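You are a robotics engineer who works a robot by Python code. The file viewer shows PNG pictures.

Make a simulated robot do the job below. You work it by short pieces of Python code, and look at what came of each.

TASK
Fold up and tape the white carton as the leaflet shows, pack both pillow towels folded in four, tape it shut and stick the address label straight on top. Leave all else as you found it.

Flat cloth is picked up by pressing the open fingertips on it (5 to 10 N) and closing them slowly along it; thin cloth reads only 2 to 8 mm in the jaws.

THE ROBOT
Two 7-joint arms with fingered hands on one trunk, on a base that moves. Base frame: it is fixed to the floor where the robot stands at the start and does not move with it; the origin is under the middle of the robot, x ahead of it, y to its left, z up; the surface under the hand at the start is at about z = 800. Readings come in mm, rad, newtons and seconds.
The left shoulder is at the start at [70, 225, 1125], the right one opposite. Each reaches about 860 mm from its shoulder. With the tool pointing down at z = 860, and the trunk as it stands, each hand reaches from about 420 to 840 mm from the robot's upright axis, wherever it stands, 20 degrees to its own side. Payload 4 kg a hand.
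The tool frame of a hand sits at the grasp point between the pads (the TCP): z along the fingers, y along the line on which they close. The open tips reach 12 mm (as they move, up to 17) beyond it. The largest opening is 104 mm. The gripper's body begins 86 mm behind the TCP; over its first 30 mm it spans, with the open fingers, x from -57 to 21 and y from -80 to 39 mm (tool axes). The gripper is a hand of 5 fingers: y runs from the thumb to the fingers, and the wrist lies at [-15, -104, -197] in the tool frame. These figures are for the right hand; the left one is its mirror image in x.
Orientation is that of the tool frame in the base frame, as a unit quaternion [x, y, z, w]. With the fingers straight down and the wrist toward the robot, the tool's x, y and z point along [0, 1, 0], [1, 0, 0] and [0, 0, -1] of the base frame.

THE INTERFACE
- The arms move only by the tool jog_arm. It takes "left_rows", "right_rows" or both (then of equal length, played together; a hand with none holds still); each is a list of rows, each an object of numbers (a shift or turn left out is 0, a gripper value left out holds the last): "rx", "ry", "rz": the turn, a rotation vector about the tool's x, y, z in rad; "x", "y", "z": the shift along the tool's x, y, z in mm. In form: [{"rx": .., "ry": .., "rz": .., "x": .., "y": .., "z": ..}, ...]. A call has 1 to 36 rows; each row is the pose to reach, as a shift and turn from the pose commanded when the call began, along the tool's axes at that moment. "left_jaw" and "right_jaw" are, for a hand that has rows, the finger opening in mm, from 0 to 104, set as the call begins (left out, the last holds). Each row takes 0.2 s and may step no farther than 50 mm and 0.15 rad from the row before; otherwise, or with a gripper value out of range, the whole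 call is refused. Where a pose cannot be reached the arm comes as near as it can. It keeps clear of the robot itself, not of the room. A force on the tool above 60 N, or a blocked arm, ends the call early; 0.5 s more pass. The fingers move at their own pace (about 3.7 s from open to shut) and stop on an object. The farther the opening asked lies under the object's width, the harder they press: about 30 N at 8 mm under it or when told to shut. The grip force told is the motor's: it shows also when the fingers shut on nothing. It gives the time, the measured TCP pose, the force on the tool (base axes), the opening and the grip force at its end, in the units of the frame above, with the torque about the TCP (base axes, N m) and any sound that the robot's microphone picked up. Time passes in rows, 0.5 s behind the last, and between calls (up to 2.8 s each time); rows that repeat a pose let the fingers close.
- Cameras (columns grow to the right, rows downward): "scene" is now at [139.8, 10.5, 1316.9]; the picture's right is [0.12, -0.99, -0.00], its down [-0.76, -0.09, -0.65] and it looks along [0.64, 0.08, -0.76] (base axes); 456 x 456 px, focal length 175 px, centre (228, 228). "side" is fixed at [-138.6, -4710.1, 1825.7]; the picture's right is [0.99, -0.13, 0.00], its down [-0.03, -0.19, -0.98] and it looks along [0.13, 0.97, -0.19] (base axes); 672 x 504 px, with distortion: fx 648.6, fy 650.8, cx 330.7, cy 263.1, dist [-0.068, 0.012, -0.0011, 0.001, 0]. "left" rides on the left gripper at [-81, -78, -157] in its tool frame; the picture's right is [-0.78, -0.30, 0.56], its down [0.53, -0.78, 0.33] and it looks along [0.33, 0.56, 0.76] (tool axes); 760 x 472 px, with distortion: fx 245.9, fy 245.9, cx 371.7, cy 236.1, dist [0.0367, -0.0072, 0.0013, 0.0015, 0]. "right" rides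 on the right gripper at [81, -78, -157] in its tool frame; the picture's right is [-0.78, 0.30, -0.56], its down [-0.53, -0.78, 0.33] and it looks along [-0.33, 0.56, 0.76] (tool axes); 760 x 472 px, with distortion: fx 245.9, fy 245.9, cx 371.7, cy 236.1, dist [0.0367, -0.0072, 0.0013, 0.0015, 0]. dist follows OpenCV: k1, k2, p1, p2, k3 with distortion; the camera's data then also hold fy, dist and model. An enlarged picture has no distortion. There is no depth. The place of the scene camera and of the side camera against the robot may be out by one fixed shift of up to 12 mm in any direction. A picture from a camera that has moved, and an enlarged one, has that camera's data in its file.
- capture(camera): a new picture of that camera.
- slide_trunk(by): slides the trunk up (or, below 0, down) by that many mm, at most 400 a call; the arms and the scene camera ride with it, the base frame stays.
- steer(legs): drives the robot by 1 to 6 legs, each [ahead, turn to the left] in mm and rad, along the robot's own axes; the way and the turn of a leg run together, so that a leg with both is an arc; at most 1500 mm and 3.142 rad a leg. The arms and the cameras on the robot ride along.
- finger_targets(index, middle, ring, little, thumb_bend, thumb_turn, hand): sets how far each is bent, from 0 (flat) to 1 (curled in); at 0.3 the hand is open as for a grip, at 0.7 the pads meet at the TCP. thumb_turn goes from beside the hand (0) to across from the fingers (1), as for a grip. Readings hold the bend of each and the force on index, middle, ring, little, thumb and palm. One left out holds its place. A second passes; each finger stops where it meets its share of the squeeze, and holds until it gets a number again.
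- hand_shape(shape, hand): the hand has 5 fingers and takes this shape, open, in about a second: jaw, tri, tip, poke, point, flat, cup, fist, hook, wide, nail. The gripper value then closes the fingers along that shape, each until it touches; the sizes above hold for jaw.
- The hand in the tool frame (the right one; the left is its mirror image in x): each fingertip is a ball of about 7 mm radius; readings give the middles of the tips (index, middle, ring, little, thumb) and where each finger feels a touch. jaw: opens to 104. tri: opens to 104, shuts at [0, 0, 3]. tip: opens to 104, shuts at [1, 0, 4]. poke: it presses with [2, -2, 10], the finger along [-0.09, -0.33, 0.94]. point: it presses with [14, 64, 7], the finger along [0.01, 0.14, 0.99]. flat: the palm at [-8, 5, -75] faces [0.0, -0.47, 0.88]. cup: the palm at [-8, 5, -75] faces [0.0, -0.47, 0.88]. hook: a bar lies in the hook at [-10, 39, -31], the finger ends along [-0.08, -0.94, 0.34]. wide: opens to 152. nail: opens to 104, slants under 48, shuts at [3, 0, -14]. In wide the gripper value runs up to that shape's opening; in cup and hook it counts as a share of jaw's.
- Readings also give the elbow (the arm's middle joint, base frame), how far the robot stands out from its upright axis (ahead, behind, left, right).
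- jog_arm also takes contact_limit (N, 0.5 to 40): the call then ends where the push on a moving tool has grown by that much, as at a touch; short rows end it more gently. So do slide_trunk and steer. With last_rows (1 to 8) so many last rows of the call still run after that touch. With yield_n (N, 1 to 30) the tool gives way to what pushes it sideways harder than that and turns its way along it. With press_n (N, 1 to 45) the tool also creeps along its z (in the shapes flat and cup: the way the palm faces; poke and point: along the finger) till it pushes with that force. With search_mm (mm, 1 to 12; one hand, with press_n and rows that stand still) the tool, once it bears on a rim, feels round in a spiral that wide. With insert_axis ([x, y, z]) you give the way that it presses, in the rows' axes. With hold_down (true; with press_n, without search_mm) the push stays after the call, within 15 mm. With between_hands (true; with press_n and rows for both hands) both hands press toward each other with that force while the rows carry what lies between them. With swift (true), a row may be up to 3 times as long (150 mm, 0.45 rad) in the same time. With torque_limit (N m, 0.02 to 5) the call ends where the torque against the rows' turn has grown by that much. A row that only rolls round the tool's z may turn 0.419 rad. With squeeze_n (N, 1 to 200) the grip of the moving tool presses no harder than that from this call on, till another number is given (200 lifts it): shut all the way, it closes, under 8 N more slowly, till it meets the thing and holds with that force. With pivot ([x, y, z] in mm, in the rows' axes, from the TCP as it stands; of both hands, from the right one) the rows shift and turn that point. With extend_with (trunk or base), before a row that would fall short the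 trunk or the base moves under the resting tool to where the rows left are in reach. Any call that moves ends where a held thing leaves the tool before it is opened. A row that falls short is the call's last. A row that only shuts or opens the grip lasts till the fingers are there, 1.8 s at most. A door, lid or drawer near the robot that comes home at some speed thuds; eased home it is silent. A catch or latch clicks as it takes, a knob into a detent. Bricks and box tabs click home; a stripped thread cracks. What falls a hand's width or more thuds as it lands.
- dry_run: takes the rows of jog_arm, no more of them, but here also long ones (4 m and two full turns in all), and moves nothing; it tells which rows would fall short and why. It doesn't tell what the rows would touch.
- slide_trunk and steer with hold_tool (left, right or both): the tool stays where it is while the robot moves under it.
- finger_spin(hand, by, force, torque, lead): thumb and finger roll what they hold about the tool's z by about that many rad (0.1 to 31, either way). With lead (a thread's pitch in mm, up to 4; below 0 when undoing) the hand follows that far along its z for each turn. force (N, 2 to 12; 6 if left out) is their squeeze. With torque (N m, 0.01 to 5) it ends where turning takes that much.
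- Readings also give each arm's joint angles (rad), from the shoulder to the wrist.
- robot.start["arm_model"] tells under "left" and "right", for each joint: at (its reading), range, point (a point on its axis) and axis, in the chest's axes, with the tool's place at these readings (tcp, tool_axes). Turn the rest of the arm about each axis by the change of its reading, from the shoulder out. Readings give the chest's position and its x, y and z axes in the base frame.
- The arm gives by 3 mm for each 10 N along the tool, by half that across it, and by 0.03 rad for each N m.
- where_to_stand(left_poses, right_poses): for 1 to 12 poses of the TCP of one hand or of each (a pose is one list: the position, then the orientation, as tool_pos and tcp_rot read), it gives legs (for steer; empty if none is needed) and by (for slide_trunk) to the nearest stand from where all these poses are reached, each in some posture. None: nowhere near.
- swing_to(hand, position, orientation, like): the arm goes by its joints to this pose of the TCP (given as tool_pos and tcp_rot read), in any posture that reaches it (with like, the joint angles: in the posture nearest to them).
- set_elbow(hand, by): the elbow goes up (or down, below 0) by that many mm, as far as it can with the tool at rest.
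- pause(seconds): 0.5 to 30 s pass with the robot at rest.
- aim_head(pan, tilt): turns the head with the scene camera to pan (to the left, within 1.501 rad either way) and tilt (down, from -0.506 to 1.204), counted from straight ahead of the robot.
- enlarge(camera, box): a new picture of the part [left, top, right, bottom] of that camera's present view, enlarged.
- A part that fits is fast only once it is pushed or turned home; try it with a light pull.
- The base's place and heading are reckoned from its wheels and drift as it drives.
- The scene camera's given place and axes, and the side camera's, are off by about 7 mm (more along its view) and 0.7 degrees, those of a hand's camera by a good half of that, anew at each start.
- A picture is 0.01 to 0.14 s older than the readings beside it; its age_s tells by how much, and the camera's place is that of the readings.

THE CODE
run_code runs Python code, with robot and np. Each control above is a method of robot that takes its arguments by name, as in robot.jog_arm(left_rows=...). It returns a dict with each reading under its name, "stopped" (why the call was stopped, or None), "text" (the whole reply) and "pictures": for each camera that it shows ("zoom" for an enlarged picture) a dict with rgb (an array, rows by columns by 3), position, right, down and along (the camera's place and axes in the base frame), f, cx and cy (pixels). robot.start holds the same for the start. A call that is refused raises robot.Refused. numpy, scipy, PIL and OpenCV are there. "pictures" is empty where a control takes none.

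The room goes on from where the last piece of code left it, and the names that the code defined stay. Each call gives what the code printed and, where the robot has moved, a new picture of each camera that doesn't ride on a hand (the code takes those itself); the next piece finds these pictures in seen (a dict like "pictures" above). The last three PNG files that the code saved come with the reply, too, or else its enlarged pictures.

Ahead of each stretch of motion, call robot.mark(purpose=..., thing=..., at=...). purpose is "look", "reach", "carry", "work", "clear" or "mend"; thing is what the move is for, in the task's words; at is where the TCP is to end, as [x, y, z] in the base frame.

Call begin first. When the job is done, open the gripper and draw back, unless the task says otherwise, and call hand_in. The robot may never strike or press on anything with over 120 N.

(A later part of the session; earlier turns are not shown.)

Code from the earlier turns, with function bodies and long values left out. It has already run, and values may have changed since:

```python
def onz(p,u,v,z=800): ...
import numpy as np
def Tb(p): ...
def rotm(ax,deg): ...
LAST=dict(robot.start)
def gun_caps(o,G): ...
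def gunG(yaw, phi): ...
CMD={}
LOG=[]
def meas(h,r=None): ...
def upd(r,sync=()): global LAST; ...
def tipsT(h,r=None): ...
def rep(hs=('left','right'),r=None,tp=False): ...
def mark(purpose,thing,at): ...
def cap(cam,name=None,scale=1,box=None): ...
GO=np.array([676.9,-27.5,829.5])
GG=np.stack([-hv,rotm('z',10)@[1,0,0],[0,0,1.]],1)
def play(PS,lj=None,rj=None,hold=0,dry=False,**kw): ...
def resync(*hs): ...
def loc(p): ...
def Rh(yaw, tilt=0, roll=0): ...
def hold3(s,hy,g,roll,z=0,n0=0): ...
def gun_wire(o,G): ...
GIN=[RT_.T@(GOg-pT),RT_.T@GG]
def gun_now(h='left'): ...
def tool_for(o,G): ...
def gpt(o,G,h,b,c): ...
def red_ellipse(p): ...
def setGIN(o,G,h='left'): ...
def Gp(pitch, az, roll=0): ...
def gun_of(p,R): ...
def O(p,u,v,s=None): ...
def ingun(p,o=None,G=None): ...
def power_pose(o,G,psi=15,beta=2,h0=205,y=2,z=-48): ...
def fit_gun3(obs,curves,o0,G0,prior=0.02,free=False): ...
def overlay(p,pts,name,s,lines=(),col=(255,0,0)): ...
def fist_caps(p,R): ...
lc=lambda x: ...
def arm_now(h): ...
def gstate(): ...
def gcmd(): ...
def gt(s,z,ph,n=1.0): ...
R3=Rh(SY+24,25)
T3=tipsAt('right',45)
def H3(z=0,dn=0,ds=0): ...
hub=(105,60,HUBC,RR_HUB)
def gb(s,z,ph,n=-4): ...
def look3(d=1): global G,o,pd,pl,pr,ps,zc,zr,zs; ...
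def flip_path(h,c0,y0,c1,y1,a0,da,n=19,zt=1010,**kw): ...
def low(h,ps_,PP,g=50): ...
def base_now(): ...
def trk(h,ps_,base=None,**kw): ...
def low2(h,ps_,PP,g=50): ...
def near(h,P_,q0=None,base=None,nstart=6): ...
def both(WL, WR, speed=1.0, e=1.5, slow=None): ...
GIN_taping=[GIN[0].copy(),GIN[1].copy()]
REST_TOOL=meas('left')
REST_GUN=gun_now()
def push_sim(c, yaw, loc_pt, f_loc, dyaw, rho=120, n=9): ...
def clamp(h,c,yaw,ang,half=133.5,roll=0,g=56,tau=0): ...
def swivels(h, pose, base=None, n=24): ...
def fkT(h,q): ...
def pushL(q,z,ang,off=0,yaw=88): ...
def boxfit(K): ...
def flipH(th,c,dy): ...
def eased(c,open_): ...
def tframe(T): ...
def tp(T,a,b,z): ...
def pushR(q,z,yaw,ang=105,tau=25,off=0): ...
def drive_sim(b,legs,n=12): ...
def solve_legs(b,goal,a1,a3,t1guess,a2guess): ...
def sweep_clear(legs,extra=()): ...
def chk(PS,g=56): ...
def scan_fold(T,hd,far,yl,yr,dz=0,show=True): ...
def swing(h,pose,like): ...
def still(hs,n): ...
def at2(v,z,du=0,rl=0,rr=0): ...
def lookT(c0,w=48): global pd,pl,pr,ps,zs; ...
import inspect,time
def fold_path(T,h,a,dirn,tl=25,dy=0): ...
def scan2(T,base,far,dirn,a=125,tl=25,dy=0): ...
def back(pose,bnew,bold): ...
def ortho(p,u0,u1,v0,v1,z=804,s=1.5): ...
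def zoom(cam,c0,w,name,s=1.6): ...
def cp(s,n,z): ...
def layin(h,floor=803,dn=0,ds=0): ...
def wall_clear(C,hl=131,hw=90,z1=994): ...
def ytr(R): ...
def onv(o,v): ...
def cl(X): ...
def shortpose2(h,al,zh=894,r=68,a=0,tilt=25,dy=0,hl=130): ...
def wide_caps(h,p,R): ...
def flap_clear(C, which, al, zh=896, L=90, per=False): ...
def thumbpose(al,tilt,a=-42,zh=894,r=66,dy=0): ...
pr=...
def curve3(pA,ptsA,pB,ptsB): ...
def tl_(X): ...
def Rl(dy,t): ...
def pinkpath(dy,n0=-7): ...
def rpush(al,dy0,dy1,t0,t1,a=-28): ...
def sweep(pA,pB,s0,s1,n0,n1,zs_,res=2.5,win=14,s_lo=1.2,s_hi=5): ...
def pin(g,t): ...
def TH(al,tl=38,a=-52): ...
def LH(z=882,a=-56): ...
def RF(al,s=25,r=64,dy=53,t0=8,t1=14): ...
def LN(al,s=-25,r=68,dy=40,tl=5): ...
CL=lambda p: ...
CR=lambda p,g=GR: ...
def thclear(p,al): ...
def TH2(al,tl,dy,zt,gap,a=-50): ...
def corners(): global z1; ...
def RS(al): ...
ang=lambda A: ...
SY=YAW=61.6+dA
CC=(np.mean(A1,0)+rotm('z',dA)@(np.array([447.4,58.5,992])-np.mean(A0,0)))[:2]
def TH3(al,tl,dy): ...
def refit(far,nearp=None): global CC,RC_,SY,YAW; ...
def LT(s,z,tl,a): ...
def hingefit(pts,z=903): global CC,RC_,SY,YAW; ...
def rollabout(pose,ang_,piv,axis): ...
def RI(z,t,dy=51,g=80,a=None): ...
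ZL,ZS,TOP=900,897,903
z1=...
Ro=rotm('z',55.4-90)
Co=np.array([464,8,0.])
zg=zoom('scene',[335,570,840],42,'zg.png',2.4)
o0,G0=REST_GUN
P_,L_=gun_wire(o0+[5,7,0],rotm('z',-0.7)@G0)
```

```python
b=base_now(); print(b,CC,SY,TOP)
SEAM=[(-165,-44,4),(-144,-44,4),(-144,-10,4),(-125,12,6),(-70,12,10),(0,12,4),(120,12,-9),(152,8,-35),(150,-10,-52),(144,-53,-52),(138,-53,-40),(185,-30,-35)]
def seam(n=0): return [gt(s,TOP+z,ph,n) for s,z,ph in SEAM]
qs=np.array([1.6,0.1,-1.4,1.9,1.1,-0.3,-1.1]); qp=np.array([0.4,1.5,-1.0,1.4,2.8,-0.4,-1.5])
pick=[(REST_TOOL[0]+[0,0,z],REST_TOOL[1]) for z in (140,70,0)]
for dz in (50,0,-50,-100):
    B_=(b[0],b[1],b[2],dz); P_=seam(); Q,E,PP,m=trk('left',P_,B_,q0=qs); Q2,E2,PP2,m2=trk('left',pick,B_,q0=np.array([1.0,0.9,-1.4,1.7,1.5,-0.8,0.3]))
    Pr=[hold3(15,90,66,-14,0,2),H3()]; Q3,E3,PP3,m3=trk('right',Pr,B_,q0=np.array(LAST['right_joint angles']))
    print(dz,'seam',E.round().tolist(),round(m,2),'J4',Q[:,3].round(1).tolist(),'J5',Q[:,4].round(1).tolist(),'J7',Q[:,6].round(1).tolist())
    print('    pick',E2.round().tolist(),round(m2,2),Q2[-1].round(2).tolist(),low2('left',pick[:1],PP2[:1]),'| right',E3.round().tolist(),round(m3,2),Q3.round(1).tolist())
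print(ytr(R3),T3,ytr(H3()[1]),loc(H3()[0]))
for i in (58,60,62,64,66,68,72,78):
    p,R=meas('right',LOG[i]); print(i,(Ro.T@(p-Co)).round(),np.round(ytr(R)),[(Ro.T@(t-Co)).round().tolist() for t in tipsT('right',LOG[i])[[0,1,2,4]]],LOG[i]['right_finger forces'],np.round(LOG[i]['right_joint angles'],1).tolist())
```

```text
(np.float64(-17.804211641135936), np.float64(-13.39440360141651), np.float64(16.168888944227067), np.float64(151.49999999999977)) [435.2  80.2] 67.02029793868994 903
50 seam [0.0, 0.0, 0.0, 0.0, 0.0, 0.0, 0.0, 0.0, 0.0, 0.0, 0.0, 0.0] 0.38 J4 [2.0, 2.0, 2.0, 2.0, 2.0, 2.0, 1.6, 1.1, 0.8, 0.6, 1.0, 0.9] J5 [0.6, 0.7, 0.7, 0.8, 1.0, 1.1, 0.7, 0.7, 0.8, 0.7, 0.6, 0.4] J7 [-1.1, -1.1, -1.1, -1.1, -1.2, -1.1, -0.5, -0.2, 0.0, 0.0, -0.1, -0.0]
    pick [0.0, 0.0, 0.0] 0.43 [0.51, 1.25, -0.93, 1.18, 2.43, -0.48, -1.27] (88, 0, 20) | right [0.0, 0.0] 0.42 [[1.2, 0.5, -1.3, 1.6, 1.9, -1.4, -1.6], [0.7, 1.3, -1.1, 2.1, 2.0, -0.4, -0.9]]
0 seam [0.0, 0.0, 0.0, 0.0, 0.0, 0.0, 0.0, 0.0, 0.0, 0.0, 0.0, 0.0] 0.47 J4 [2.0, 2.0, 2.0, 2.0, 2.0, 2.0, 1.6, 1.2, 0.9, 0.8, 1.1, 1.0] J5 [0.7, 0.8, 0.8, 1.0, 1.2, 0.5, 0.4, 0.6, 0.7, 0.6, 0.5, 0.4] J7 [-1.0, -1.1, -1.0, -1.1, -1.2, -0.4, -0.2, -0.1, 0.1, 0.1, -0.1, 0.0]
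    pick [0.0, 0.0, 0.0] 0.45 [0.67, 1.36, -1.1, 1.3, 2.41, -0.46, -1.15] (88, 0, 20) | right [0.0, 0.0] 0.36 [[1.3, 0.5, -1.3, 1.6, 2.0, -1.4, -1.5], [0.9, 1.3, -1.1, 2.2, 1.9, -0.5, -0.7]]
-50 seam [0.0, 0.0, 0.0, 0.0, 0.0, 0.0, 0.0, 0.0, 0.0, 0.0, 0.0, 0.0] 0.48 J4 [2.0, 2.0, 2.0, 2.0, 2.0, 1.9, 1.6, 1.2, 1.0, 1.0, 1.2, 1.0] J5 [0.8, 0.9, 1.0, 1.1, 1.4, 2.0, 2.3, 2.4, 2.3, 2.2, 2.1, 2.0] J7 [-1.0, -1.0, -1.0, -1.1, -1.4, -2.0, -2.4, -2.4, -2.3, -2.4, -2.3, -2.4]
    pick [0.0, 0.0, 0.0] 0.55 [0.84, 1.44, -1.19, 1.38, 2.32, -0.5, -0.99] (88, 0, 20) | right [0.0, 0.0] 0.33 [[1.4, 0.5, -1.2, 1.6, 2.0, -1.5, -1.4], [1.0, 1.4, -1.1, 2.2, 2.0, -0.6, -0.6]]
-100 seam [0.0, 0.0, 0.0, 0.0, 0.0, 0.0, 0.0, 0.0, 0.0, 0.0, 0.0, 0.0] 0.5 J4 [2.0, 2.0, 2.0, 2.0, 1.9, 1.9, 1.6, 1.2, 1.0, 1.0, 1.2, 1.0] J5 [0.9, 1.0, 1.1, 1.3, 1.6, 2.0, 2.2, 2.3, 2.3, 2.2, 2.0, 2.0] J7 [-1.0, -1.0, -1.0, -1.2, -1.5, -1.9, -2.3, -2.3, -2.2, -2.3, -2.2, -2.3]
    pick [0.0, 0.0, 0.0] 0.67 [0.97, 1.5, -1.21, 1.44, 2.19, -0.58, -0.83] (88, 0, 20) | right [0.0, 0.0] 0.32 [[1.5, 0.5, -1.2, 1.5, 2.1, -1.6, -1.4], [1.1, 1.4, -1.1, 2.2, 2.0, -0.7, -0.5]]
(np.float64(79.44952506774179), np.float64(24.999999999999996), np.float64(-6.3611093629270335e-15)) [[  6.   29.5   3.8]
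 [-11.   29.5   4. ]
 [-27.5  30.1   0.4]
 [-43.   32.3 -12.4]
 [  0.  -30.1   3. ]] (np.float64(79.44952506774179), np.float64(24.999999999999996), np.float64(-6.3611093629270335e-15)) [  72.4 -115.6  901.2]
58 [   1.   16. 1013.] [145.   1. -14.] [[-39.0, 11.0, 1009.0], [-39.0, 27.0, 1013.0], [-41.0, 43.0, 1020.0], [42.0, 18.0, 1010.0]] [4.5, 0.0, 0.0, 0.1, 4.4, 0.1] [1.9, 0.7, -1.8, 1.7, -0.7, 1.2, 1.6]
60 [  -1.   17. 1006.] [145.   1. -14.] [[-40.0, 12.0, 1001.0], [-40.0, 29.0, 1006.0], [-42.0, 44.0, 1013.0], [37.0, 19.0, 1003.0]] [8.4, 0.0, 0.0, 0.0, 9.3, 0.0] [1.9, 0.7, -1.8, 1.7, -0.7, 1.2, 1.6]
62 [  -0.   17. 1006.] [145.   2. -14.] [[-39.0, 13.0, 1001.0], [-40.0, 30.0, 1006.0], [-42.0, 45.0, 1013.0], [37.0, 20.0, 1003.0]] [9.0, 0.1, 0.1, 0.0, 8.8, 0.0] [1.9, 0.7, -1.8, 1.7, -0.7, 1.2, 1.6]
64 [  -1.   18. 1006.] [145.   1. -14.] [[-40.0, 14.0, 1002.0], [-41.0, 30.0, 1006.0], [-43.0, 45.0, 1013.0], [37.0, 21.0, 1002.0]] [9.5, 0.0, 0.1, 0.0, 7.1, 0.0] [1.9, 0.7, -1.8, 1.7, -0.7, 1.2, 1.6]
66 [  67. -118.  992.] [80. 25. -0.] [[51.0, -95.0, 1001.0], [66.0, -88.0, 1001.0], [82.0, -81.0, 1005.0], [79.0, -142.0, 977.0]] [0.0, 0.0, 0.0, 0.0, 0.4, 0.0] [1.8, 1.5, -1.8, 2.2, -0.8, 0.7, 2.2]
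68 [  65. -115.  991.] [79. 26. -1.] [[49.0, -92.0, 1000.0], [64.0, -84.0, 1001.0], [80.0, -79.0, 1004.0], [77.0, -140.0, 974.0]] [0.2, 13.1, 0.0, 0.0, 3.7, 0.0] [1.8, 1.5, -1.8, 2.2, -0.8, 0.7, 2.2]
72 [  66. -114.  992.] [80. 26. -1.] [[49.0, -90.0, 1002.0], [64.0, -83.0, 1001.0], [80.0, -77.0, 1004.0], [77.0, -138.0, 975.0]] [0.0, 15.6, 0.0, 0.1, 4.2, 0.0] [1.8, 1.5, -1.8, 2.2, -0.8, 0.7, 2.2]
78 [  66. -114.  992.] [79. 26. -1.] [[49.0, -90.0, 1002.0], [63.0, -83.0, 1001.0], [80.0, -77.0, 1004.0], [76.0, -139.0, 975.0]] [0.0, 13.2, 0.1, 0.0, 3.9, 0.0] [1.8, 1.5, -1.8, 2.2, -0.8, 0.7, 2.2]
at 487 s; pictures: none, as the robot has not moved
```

```python
import inspect
np.set_printoptions(precision=1,suppress=True,linewidth=200)
print('SEAM',SEAM)
print('REST_GUN',REST_GUN[0],np.round(REST_GUN[1],3).tolist()); print('REST_TOOL',REST_TOOL[0],ytr(REST_TOOL[1]))
print('GIN',GIN[0],np.round(GIN[1],3).tolist())
print('GO',GO,np.round(GG,3).tolist())
print(len(LOG))
for i in range(36,92):
    r=LOG[i]
    try:
        p,R=meas('left',r)
        print(i,'t%.0f'%r['t'],p.round(),np.round(ytr(R)),'F',Tb(r['left_contact_force']).round(),'gap',r['left_finger_gap'],'bend',r.get('left_finger bends',r.get('left_bends')),'ff',r['left_finger forces'],'cz',round(r['chest position'][2]),str(r['stopped'])[:25])
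    except Exception as e: print(i,e)
print([k for k in LAST.keys()])
```

```text
z 1126 None
37 t140 [ 451.  110. 1050.] [-146.   -3.    6.] F [-5.  3.  3.] gap 96.9 bend None ff [0.1, 0.1, 6.4, 0.0, 0.0, 0.0] cz 1128 None
38 t145 [ 460.   81. 1009.] [-146.   -2.    0.] F [-2.  2.  5.] gap 97.1 bend None ff [0.0, 5.1, 0.1, 0.1, 0.0, 0.0] cz 1128 None
39 t152 [ 461.   81. 1006.] [-146.    3.    1.] F [-1.  1.  5.] gap 95.2 bend None ff [0.0, 0.0, 0.0, 0.0, 5.3, 0.1] cz 1127 None
40 t156 [ 445.   69. 1006.] [-122.    3.    1.] F [-0.  0.  7.] gap 106.2 bend None ff [0.0, 1.0, 0.1, 0.0, 6.1, 0.0] cz 1126 None
41 t157 [ 444.   69. 1006.] [-122.    3.    1.] F [-3. -0.  6.] gap 95.5 bend None ff [0.0, 1.2, 0.1, 0.1, 5.4, 0.0] cz 1126 None
42 t165 [480. 232. 971.] [-88.  12.   0.] F [ 0. -1. -1.] gap 98.1 bend None ff [0.3, 0.1, 0.0, 0.1, 0.1, 0.0] cz 1127 None
43 t168 [674. 193. 892.] [  2.   0. -27.] F [-4. -1. -1.] gap 57.8 bend None ff [0.1, 0.1, 0.0, 0.0, 0.1, 0.0] cz 1127 None
44 t170 [675. 165. 836.] [  2.   0. -27.] F [-4. -1.  1.] gap 44.0 bend None ff [0.1, 0.0, 0.0, 0.0, 0.0, 0.1] cz 1127 None
45 t172 [674. 164. 836.] [  2.   0. -27.] F [-3. -1. -0.] gap 13.5 bend None ff [15.9, 7.4, 4.1, 0.0, 28.8, 0.1] cz 1127 None
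46 t174 [677. 176. 910.] [  2.  -2. -14.] F [-5. -0. -4.] gap 12.3 bend None ff [15.8, 8.0, 4.1, 0.2, 27.7, 0.0] cz 1127 None
47 t179 [ 656.  197. 1125.] [-49.  -6.  49.] F [ 1. -0. -4.] gap 12.0 bend None ff [17.3, 5.6, 5.5, 0.5, 28.5, 0.0] cz 1127 None
48 t183 [ 435.  -50. 1283.] [-120.   12.   55.] F [-2. -2. -4.] gap 12.1 bend None ff [16.4, 6.2, 5.4, 1.0, 29.7, 0.0] cz 1127 None
49 t185 [ 434.  -50. 1283.] [-120.   13.   55.] F [-3. -3. -1.] gap 12.2 bend None ff [15.4, 6.6, 5.5, 1.0, 29.6, 0.1] cz 1126 None
50 t187 [ 435.  -50. 1283.] [-120.   13.   55.] F [-2. -3. -2.] gap 12.2 bend None ff [15.5, 6.5, 5.1, 1.0, 28.5, 0.0] cz 1126 None
51 t191 [ 484.  -78. 1296.] [-128.   14.   93.] F [-3. -3.  3.] gap 61.6 bend None ff [0.0, 0.0, 0.0, 0.0, 0.0, 0.0] cz 1126 None
52 t192 [ 483.  -78. 1296.] [-128.   13.   94.] F [-4. -4.  2.] gap 16.4 bend None ff [0.0, 0.0, 0.0, 0.5, 0.1, 0.0] cz 1126 None
53 t194 [ 491.  -79. 1295.] [-128.   13.   93.] F [-1. -1.  4.] gap 34.2 bend None ff [0.1, 7.2, 10.3, 0.0, 0.0, 13.9] cz 1126 None
54 t195 [ 492.  -79. 1295.] [-128.   13.   94.] F [ 0. -2.  4.] gap 39.8 bend None ff [9.6, 8.5, 11.8, 0.0, 0.1, 25.5] cz 1126 None
55 t198 [ 491.  -79. 1295.] [-128.   13.   94.] F [-2. -3.  3.] gap 40.8 bend None ff [7.9, 7.4, 10.8, 0.0, 0.0, 24.5] cz 1126 None
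56 t200 [ 491.  -79. 1296.] [-128.   13.   94.] F [-3. -1.  3.] gap 24.5 bend None ff [22.3, 27.2, 13.3, 13.7, 21.7, 57.7] cz 1126 None
57 t205 [ 391. -214. 1150.] [-139.   -8.   89.] F [-4. -1. -1.] gap 24.5 bend None ff [22.6, 27.0, 13.3, 13.4, 20.7, 59.3] cz 1127 None
58 t207 [ 390. -214. 1150.] [-139.   -8.   89.] F [-2. -1. -2.] gap 24.5 bend None ff [22.6, 27.2, 13.2, 13.5, 20.8, 59.2] cz 1126 None
59 t208 [ 390. -215. 1150.] [-139.   -8.   89.] F [-2. -1. -2.] gap 24.5 bend None ff [22.6, 27.1, 13.2, 13.4, 20.8, 59.3] cz 1126 None
60 t210 [ 402. -195. 1151.] [-139.   -8.   89.] F [-4. -5. -1.] gap 24.5 bend None ff [22.9, 27.0, 13.1, 13.3, 19.8, 62.5] cz 1126 None
61 t211 [ 407. -189. 1152.] [-139.   -7.   89.] F [-5. -7. -3.] gap 24.3 bend None ff [23.8, 26.5, 13.0, 12.8, 18.1, 67.7] cz 1126 None
62 t213 [ 411. -184. 1167.] [-139.   -6.   89.] F [-5. -8. -3.] gap 24.2 bend None ff [25.4, 26.5, 13.3, 12.7, 16.6, 70.5] cz 1126 None
63 t216 [ 413. -177. 1209.] [-139.   -9.   88.] F [ -7. -12.   7.] gap 23.5 bend None ff [28.1, 29.8, 13.1, 12.8, 13.5, 83.4] cz 1126 None
64 t217 [ 424. -155. 1206.] [-139.  -14.   87.] F [-4. -4.  7.] gap 23.3 bend None ff [27.9, 29.1, 12.6, 13.1, 14.8, 60.7] cz 1126 None
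65 t219 [ 427. -154. 1205.] [-139.  -15.   86.] F [-4. -4. -0.] gap 23.2 bend None ff [30.7, 23.8, 12.6, 13.1, 13.3, 60.0] cz 1126 stopped in row 3 (right h
66 t221 [ 426. -155. 1205.] [-139.  -14.   86.] F [-0. -4. -2.] gap 23.2 bend None ff [30.8, 23.3, 12.5, 13.0, 13.4, 58.9] cz 1126 None
67 t222 [ 425. -156. 1205.] [-139.  -15.   87.] F [-2. -2. -1.] gap 23.2 bend None ff [30.9, 22.9, 12.5, 13.3, 13.2, 58.9] cz 1126 None
68 t226 [ 576.   55. 1215.] [-137.    5.   89.] F [-5. -4. 11.] gap 23.2 bend None ff [31.9, 22.3, 11.9, 12.2, 11.9, 63.8] cz 1125 None
69 t229 [ 675.  198. 1140.] [-143.   49.  102.] F [-1. -3.  9.] gap 22.9 bend None ff [33.2, 22.0, 13.3, 13.9, 10.6, 82.4] cz 1126 None
70 t231 [ 682.  208. 1131.] [-144.   45.  102.] F [-1. -0. -0.] gap 23.2 bend None ff [31.1, 21.3, 12.1, 12.6, 17.2, 52.9] cz 1126 None
71 t233 [ 676.  204. 1140.] [-143.   45.  102.] F [ 3.  2. -1.] gap 22.9 bend None ff [31.7, 23.1, 11.6, 12.0, 20.4, 51.3] cz 1126 None
72 t235 [ 674.  204. 1093.] [-143.   45.  102.] F [2. 3. 3.] gap 22.9 bend None ff [31.4, 23.0, 11.5, 12.1, 21.2, 51.4] cz 1126 None
73 t238 [ 639.  153. 1132.] [-139.   25.   94.] F [9. 9. 8.] gap 22.9 bend None ff [30.6, 23.0, 10.5, 11.3, 27.0, 50.0] cz 1126 None
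74 t239 [ 615.  119. 1150.] [-139.   13.   91.] F [8. 7. 9.] gap 22.9 bend None ff [28.1, 23.5, 10.7, 13.6, 30.7, 48.7] cz 1126 None
75 t242 [ 648.  167. 1179.] [-138.   20.   93.] F [-3. -2. -2.] gap 22.9 bend None ff [28.9, 22.6, 10.7, 13.0, 19.8, 53.9] cz 1126 None
76 t245 [ 651.  185. 1101.] [-142.   37.  100.] F [ 6.  8. 10.] gap 22.9 bend None ff [29.9, 22.3, 10.0, 11.6, 21.4, 54.6] cz 1126 None
77 t247 [ 665.  201. 1160.] [-141.   32.   99.] F [-3. -2. -4.] gap 22.9 bend None ff [28.8, 21.7, 11.0, 13.5, 20.7, 53.4] cz 1126 None
78 t250 [ 640.  167. 1133.] [-141.   33.   99.] F [6. 7. 1.] gap 22.9 bend None ff [28.6, 22.4, 10.7, 13.3, 29.9, 50.5] cz 1126 None
79 t255 [355. 638. 837.] [-6. 13.  5.] F [-2.  1. -3.] gap 22.8 bend None ff [30.4, 21.4, 10.5, 12.0, 19.4, 55.1] cz 1126 None
80 t256 [355. 641. 780.] [-5. 13.  2.] F [-2. -1. -4.] gap 22.8 bend None ff [30.4, 21.3, 10.5, 12.0, 19.5, 54.8] cz 1126 None
81 t258 [356. 640. 765.] [-5. 14. -0.] F [-3. -2. -1.] gap 22.8 bend None ff [29.9, 20.8, 10.6, 12.3, 19.2, 55.9] cz 1126 stopped in row 4 (left ha
82 t259 [356. 639. 767.] [-5. 13.  0.] F [ 0. -0. -0.] gap 42.1 bend None ff [0.0, 0.0, 0.1, 0.0, 0.1, 3.7] cz 1126 None
83 t264 [527. 210. 941.] [ -1. -25. -90.] F [-3. -1. -0.] gap 55.0 bend None ff [0.0, 0.1, 0.0, 0.0, 0.0, 0.0] cz 1126 None
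84 t271 [526. 210. 941.] [ -1. -25. -90.] F [-3. -3. -1.] gap 55.0 bend None ff [0.0, 0.0, 0.0, 0.0, 0.0, 0.1] cz 1126 None
85 t275 [389.  75. 936.] [ -1.  -8. -90.] F [-1. -1. -0.] gap 55.4 bend None ff [0.1, 0.0, 0.1, 0.1, 0.0, 0.1] cz 1126 None
86 t277 [417.  68. 927.] [ -3.   7. -90.] F [-5.  7.  3.] gap 58.4 bend None ff [0.0, 0.0, 0.1, 0.0, 8.7, 0.1] cz 1126 None
87 t278 [418.  67. 928.] [ -7.   7. -90.] F [-3. 11. -1.] gap 52.5 bend None ff [4.1, 2.0, 0.0, 0.0, 6.8, 0.0] cz 1126 None
88 t284 [439.  83. 914.] [176. -30.  89.] F [-2. 12. -0.] gap 52.1 bend None ff [8.1, 3.3, 0.0, 0.0, 2.7, 0.0] cz 1128 None
89 t286 [442.  85. 884.] [177. -30.  90.] F [-1.  2.  1.] gap 53.9 bend None ff [0.0, 2.9, 0.1, 0.1, 1.6, 0.0] cz 1125 None
90 t287 [443.  86. 884.] [177. -30.  90.] F [-1. -2.  1.] gap 57.6 bend None ff [0.0, 0.4, 0.0, 0.0, 0.0, 0.0] cz 1125 stopped in row 2 (right h
91 t294 [ 470.  291. 1025.] [ 8. 12. -0.] F [-5. -1.  1.] gap 56.6 bend None ff [0.0, 0.1, 0.0, 0.0, 0.0, 0.1] cz 1125 None
['stopped', 'text', 't', 'left_tool_pos', 'left_tcp_rot', 'left_contact_force', 'left_wrist_torque', 'left_finger_gap', 'left_gripper_force', 'left_shape', 'left_bend', 'left_finger forces', 'left_fingertips', 'left_touch', 'left_joint angles', 'left_elbow', 'right_tool_pos', 'right_tcp_rot', 'right_contact_force', 'right_still pressing with', 'right_wrist_torque', 'right_finger_gap', 'right_gripper_force', 'right_shape', 'right_bend', 'right_finger forces', 'right_fingertips', 'right_touch', 'right_joint angles', 'right_elbow', "left joints allow a turn about the tool's z of", 'trunk travel left (down, up)', 'robot x, y, heading', 'stands out', 'chest position', 'chest axes', 'head pan, tilt', 'stops so far', 'pictures']
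at 487 s; pictures: none, as the robot has not moved
```

```python
print('SEAM',SEAM)
print('REST_GUN',REST_GUN[0],np.round(REST_GUN[1],3).tolist()); print('REST_TOOL',REST_TOOL[0],ytr(REST_TOOL[1]))
print('GIN',GIN[0],np.round(GIN[1],3).tolist())
print('GO',GO,np.round(GG,3).tolist())
rep(tp=True)
print(LAST['text'])
```

```text
SEAM [(-165, -44, 4), (-144, -44, 4), (-144, -10, 4), (-125, 12, 6), (-70, 12, 10), (0, 12, 4), (120, 12, -9), (152, 8, -35), (150, -10, -52), (144, -53, -52), (138, -53, -40), (185, -30, -35)]
REST_GUN [301.9 435.2 830.9] [[-0.006, 1.0, -0.004], [-1.0, -0.006, -0.007], [-0.007, 0.004, 1.0]]
REST_TOOL [356.1 640.2 765.4] (np.float64(-4.864677930172514), np.float64(13.906720197134463), np.float64(-0.15726325551616074))
GIN [-209.1  -19.8  -71.8] [[-0.997, 0.079, -0.01], [0.075, 0.969, 0.237], [0.029, 0.235, -0.972]]
GO [676.9 -27.5 829.5] [[0.174, 0.985, 0.0], [-0.985, 0.174, 0.0], [-0.0, 0.0, 1.0]]
t 487.4 stopped: None chest z 1276.5 {}
  left tcp [373.7 148.6 893.7] err [-1.3 -3.6  4.6] aerr 0.019 F [-5.2  0.2  4.9] M [-0.49, -0.52, 0.02] gap 151.6 grip 0.1 ff [0.0, 4.5, 0.1, 0.1, 0.0, 0.0]
    q [1.07, 0.74, -1.56, 1.83, 1.62, -0.73, -0.76] elb [ 146.  487. 1153.]
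    tips [[386.1, 70.2, 916.3], [403.6, 70.7, 917.1], [419.5, 77.8, 916.9], [435.7, 89.3, 939.5], [352.9, 230.6, 900.5]]
  right tcp [507.7  44.1 903.2] err [ 1.2 -2.3  3.9] aerr 0.022 F [ 3.8 -5.9 12.7] M [0.57, 0.52, 0.04] gap 81.2 grip 0.1 ff [0.0, 11.7, 0.0, 0.1, 0.1, 0.0]
    q [0.99, 0.64, -1.27, 1.31, 2.06, -1.08, -1.42] elb [ 389. -318. 1129.]
    tips [[483.2, 84.2, 912.0], [497.8, 90.8, 911.3], [512.2, 97.2, 915.8], [528.3, 101.0, 931.5], [527.0, 3.6, 887.8]]
  >> left joints allow a turn about the tool's z of: [2.793, -2.269]
  >> stops so far: 1, the hardest at 68 N
t: 487.4
left_tool_pos: [396.4, 67.7, 893.7]
left_tcp_rot: [0.999, 0.014, 0.004, 0.051]
left_contact_force: [-5.0, 1.3, 4.9]
left_wrist_torque: [-0.59, -0.41, 0.02]
left_finger_gap: 151.6
left_gripper_force: 0.1
left_shape: wide
left_bend: [0.14, 0.15, 0.14, 0.0, 0.0, 1.0]
left_finger forces: [0.0, 4.5, 0.1, 0.1, 0.0, 0.0]
left_fingertips: [[-6.2, 81.1, -14.5], [10.9, 84.8, -14.8], [28.0, 81.6, -14.8], [46.6, 76.5, -37.9], [-0.8, -83.4, -15.4]]
left_touch: [-, [14.7, 89.1, -7.0], -, -, -]
left_joint angles: [1.066, 0.745, -1.555, 1.826, 1.618, -0.73, -0.756]
left_elbow: [244.0, 446.0, 1153.0]
right_tool_pos: [505.8, -62.4, 903.2]
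right_tcp_rot: [-0.113, 0.985, 0.132, -0.012]
right_contact_force: [2.5, -6.6, 12.7]
right_still pressing with: 13
right_wrist_torque: [0.67, 0.39, 0.04]
right_finger_gap: 81.2
right_gripper_force: 0.1
right_shape: jaw
right_bend: [0.39, 0.39, 0.39, 0.39, 0.38, 0.98]
right_finger forces: [0.0, 11.7, 0.0, 0.1, 0.1, 0.0]
right_fingertips: [[5.2, 47.4, 3.7], [-10.8, 47.0, 4.5], [-26.6, 47.9, 0.1], [-42.9, 48.7, -15.8], [-0.2, -47.3, 3.1]]
right_touch: [-, [-9.1, 48.2, 11.7], -, -, -]
right_joint angles: [0.986, 0.639, -1.271, 1.312, 2.056, -1.075, -1.415]
right_elbow: [314.0, -392.0, 1129.0]
left joints allow a turn about the tool's z of: [2.793, -2.269]
trunk travel left (down, up): [-771.0, 169.0]
robot x, y, heading: [-18.1, -7.2, 0.077]
stands out: [610.0, 270.0, 500.0, 480.0]
chest position: [-20.2, -9.4, 1276.5]
chest axes: [[0.9974, 0.0727, 0.0017], [-0.0727, 0.9974, 0.0005], [-0.0017, -0.0006, 1.0]]
head pan, tilt: [0.002, 0.871]
stops so far: 1, the hardest at 68 N
at 487 s; pictures: none, as the robot has not moved
```

```python
ps=cap('scene','s.png',2.4)
pd=cap('side'); 
zs=zoom('side',np.array([400,300,870.]),70,'zs.png',1.6)
pl=cap('left','l.png',1.5)
```

```text
at 487 s; pictures: s.png, zs.png, l.png
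```

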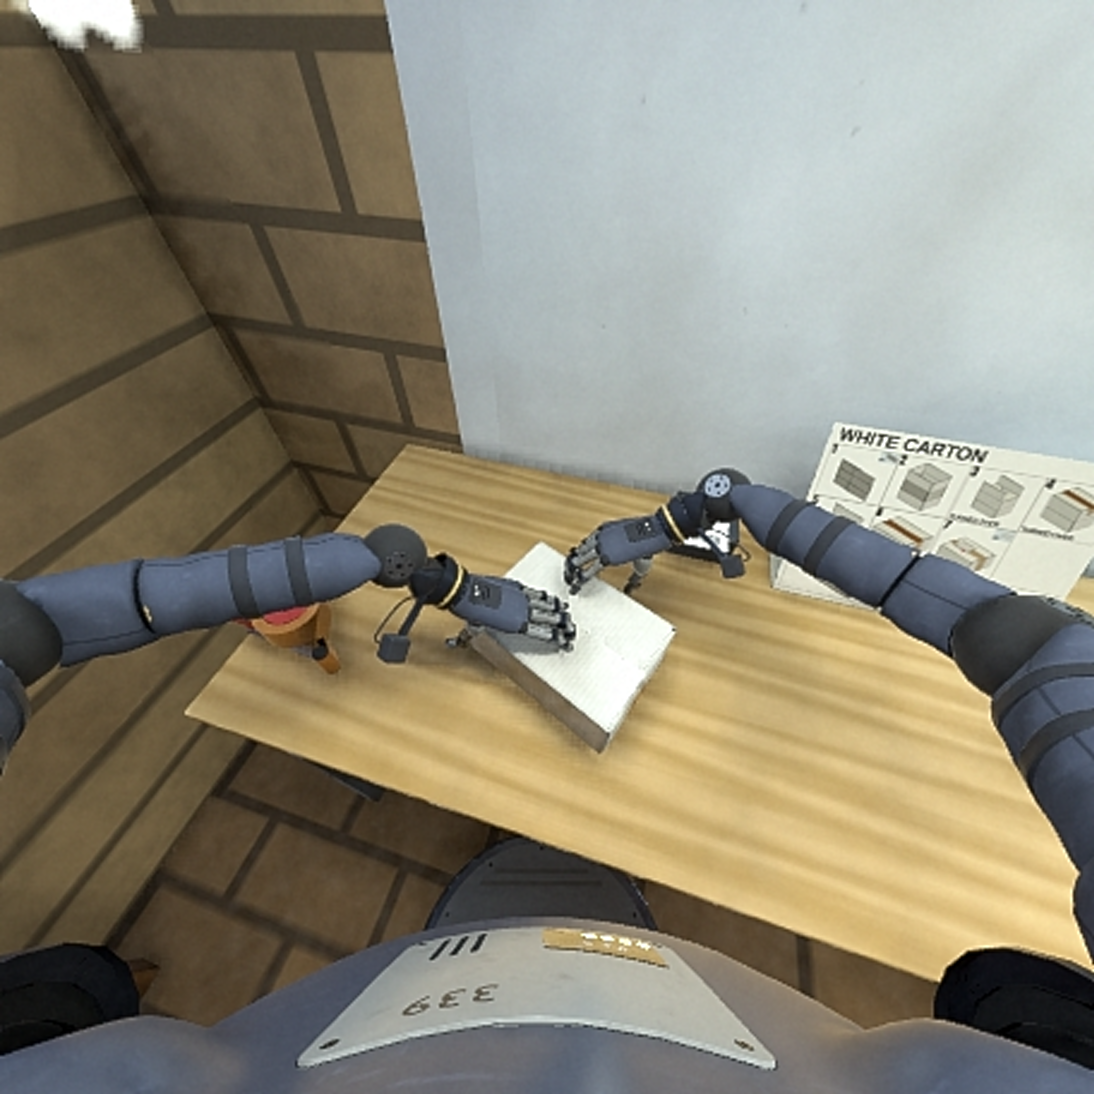

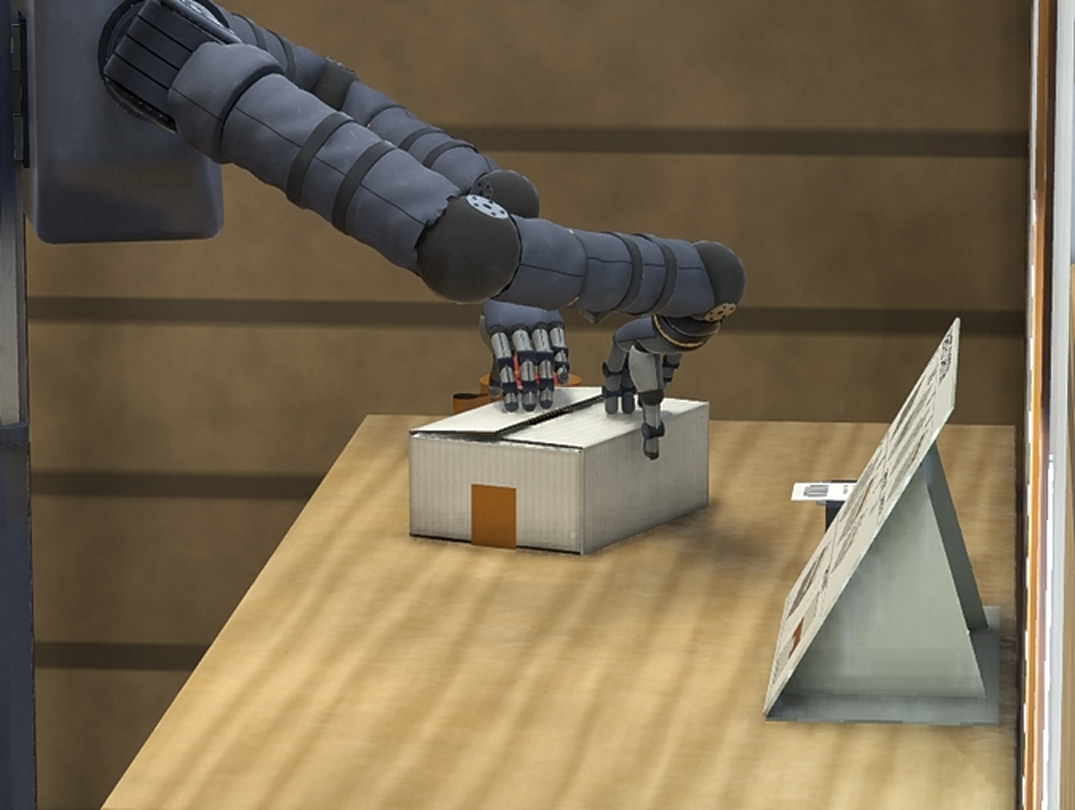

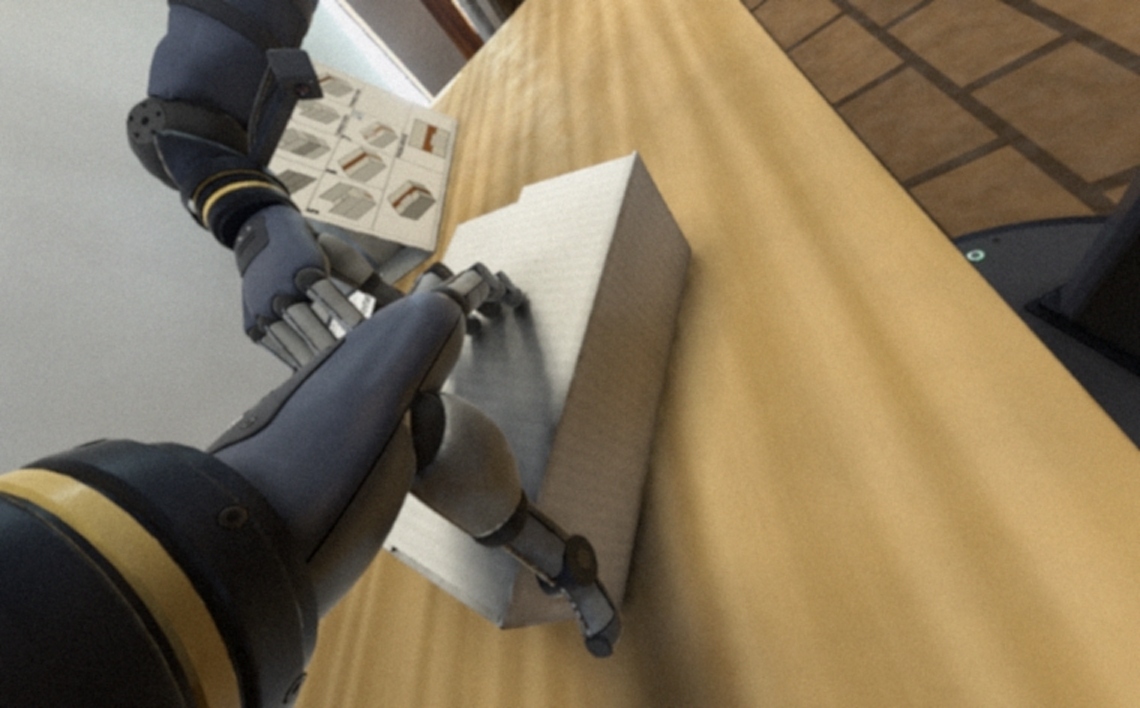

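```python
print('floor corner',onz(*O(ps,298,465),0).round(), onz(*O(ps,60,790),0).round())
R3=Rh(SY+24,25)
resync()
pL,RL=CMD['left']; pR,RR=CMD['right']
up=np.array([0,0,1.])
HOV=(REST_TOOL[0]+[-3,0,115],REST_TOOL[1])
WL=[(pL+up*45,RL),(pL+[-8,25,105],Rh(-68,12)),(np.array([350,400,1065.]),Rh(-35,13)),(HOV[0]+up*200,HOV[1])]
hv=hold3(15,90,66,-14,85,2)
WR=[(pR+up*45,RR),(pR+[-8,5,90],Rh(120,12)),((pR+up*95)*.4+hv[0]*.6+up*5,Rh(142,5,-9)),hv]
print(hv[0],ytr(hv[1]))
PS=both(WL,WR,0.9)
print(len(PS['left']),chk(PS,90))
b=base_now(); b2=(b[0],b[1],b[2],b[3]-200)
Q,E,PP,m=near('left',PS['left'],LAST['left_joint angles']); print(Q[-1].round(2),PP[-1].round())
Q2,E2,PP2,m2=near('left',[(HOV[0]-up*k,HOV[1]) for k in np.linspace(0,115,5)],Q[-1],b2); print(Q2.round(2),E2.max(),m2,PP2[-1].round())
print('LOG81 q',LOG[81]['left_joint angles'],Tb(LOG[81]['left_elbow']))
Qr,E,PP,m=near('right',PS['right'],LAST['right_joint angles'])
q=Qr[-1]
for dz in (-50,-100,-150,-200):
    Q3,E3,PP3,m3=near('right',[hv],q,(b[0],b[1],b[2],b[3]+dz)); q=Q3[-1]; print(dz,q.round(2),E3.max().round(1),round(m3,2),PP3[-1][3].round())
```

```text
floor corner [1458. 1804.    0.] [ -47. 1491.    0.]
[443.6  95.2 999. ] (np.float64(157.0202979386899), np.float64(1.5951090394826817), np.float64(-14.000000000000007))
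left err 0.0 m 0.37 low (90, 0, 20) [0.92, 1.54, -0.99, 1.49, 2.07, -0.72, -0.67]
right err 0.0 m 0.58 low (92, 0, 20) [1.15, 0.49, -1.21, 1.54, 1.85, -1.43, -1.58]
gap 32
dry 17 rows: every row is in reach
17 True
[ 0.9  1.5 -1.   1.5  2.1 -0.7 -0.7] [[   6.  155. 1277.]
 [ -13.  222. 1277.]
 [ -39.  318. 1275.]
 [ -79.  546. 1269.]
 [   8.  598. 1262.]
 [ 206.  668. 1247.]
 [ 249.  665. 1212.]]
[[ 0.9  1.5 -1.   1.5  2.1 -0.7 -0.7]
 [ 0.9  1.5 -1.   1.5  2.1 -0.7 -0.7]
 [ 0.8  1.5 -1.   1.4  2.2 -0.6 -0.8]
 [ 0.7  1.5 -1.   1.4  2.2 -0.6 -0.9]
 [ 0.6  1.4 -1.   1.4  2.3 -0.5 -1. ]] 0.02602061040144255 0.6005937107520949 [[   6.  155. 1077.]
 [ -13.  222. 1077.]
 [ -33.  319. 1066.]
 [ -60.  547. 1035.]
 [  20.  598. 1001.]
 [ 206.  668.  932.]
 [ 249.  665.  897.]]
LOG81 q [0.387, 1.536, -0.981, 1.426, 2.822, -0.361, -1.452] [ -26.2  560.8 1104. ]
-50 [ 1.2  0.5 -1.2  1.6  1.9 -1.5 -1.5] 0.0 0.53 [ 424. -264. 1133.]
-100 [ 1.3  0.5 -1.2  1.6  2.  -1.5 -1.4] 0.0 0.49 [ 432. -261. 1109.]
-150 [ 1.4  0.5 -1.1  1.6  2.  -1.6 -1.4] 0.0 0.44 [ 437. -255. 1087.]
-200 [ 1.5  0.5 -1.1  1.5  2.1 -1.6 -1.4] 0.0 0.39 [ 440. -248. 1067.]
at 487 s; pictures: scene, side
```

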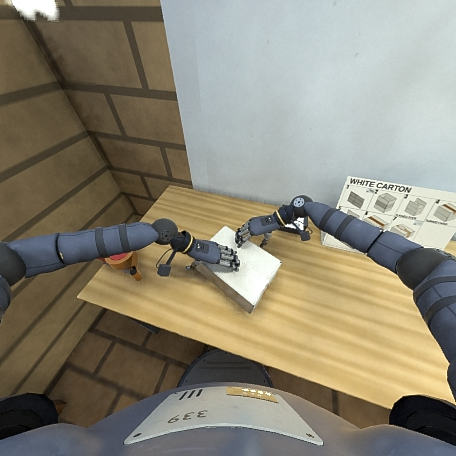

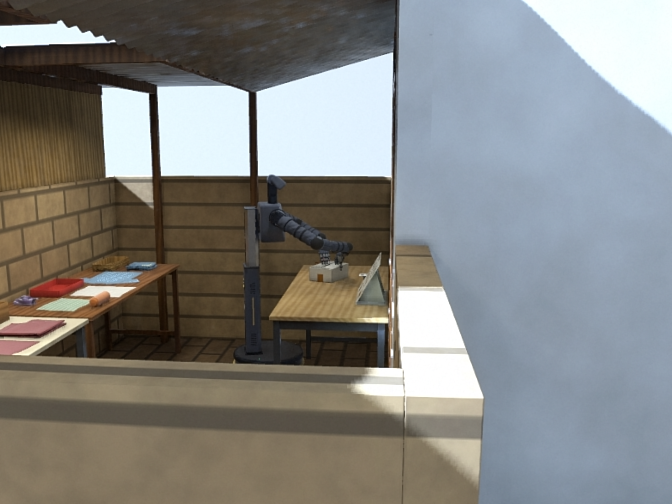

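```python
mark('reach','tape gun',HOV[0])
play(PS,lj=96,rj=66); rep()
if not LAST['stopped']:
    upd(robot.slide_trunk(by=-200,hold_tool='right')); resync('left'); rep(tp=True)
lookT(np.array([340,600,850.]),40)
```

```text
t 491.9 stopped: None chest z 1275.5 {}
  left tcp [ 350.7  639.3 1084. ] err [-2.4 -0.9  3.6] aerr 0.021 F [-2.4 -2.2  0.4] M [0.26, -0.18, 0.24] gap 96.6 grip 0.1 ff [0.1, 0.0, 0.0, 0.0, 0.0, 0.0]
    q [1.14, 1.56, -1.2, 1.52, 2.03, -0.73, -0.63] elb [ -81.  546. 1273.]
  right tcp [443.9  96.9 990.5] err [ 0.3  1.7 -8.5] aerr 0.025 F [ 2.2 -1.3 -0.3] M [0.35, 0.58, -0.05] gap 66.4 grip 0.1 ff [0.0, 0.0, 0.0, 0.1, 0.0, 0.0]
    q [1.22, 0.49, -1.35, 1.53, 1.92, -1.35, -1.59] elb [ 425. -263. 1178.]
  >> left joints allow a turn about the tool's z of: [2.269, -3.491]
  >> right joints allow a turn about the tool's z of: [2.967, -1.92]
  >> stops so far: 1, the hardest at 68 N
t 495.3 stopped: None chest z 1076.7 {}
  left tcp [350.4 639.7 884.4] err [0. 0. 0.] aerr 0.000 F [-3.4 -1.7  0.6] M [0.12, -0.24, 0.3] gap 96.6 grip 0.1 ff [0.0, 0.1, 0.1, 0.1, 0.0, 0.0]
    q [1.15, 1.56, -1.22, 1.52, 2.03, -0.72, -0.63] elb [ -81.  546. 1074.]
    tips [[400.2, 631.0, 890.7], [405.7, 646.6, 892.8], [407.4, 663.5, 897.7], [403.5, 679.0, 914.5], [297.0, 643.9, 868.7]]
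  right tcp [444.1  97.2 991.1] err [ 0.5  2.  -7.9] aerr 0.024 F [ 2.4 -1.1  0.6] M [0.14, 0.44, 0.02] gap 66.4 grip 0.0 ff [0.0, 0.1, 0.0, 0.0, 0.0, 0.1]
    q [1.54, 0.46, -1.19, 1.51, 2.14, -1.6, -1.37] elb [ 442. -248. 1075.]
    tips [[405.2, 107.7, 986.1], [412.2, 123.3, 989.9], [416.9, 137.5, 997.9], [419.2, 148.6, 1013.9], [482.8, 83.3, 987.6]]
  >> stops so far: 1, the hardest at 68 N
at 495 s; pictures: scene, side, l.png, r.png, zs.png
```

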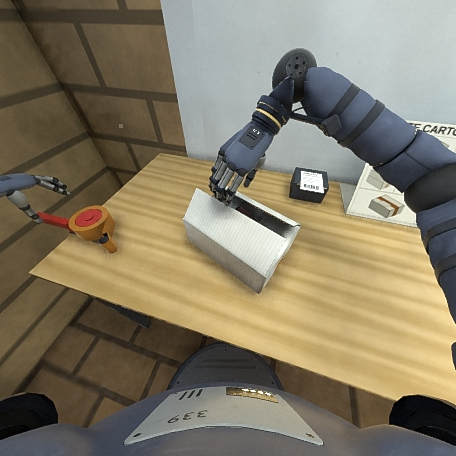

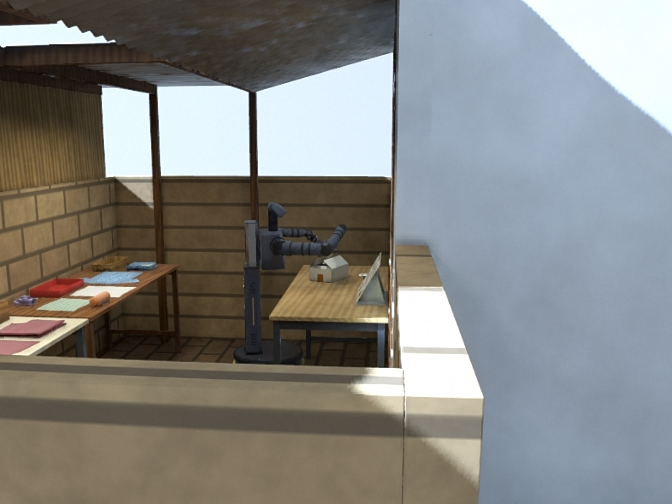

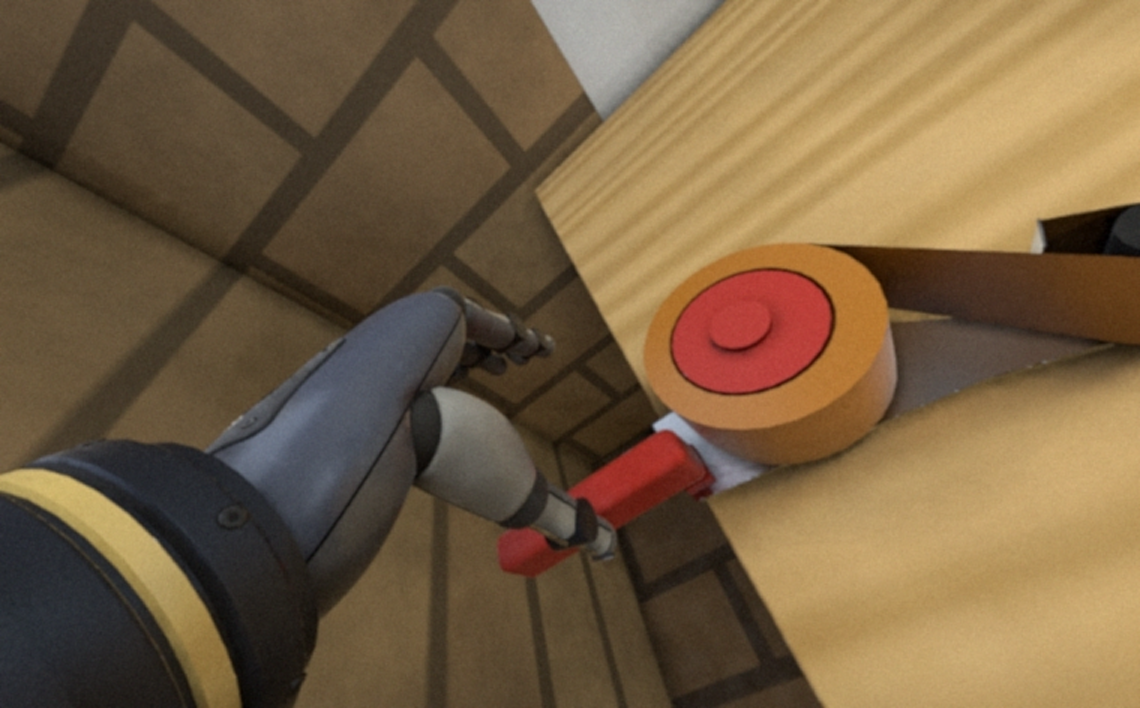

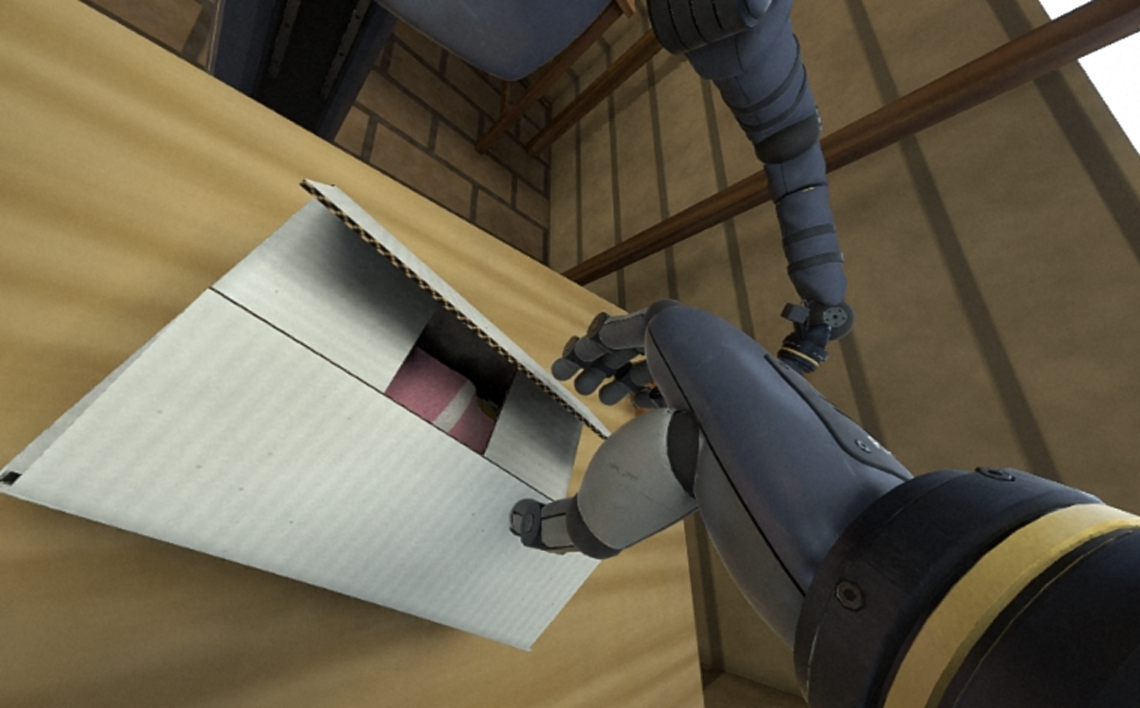

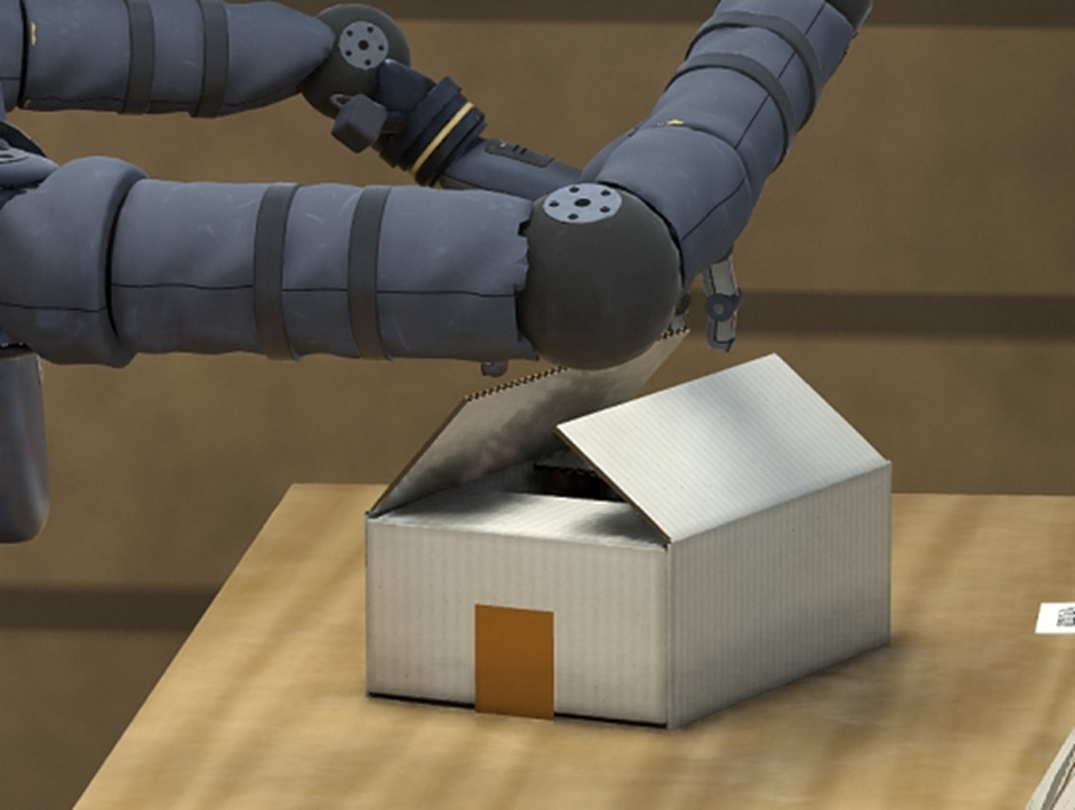

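```python
resync()
P,L=gun_wire(*REST_GUN); overlay(pl,P,'l.png',1.5,L)
zc=zoom('scene',np.array([340,560,840.]),60,'zc.png',2.4); overlay(zc,P,'zc.png',2.4,L)
c,e=red_ellipse(pl); print(e)
print(ytr(CMD['left'][1]))
```

```text
((501.25146484375, 220.5848846435547), (79.36925506591797, 112.20211029052734), 70.46096801757812)
(np.float64(-4.604950321070592), np.float64(13.048277424889609), np.float64(0.5932271004843728))
at 495 s; pictures: l.png, zc.png
```

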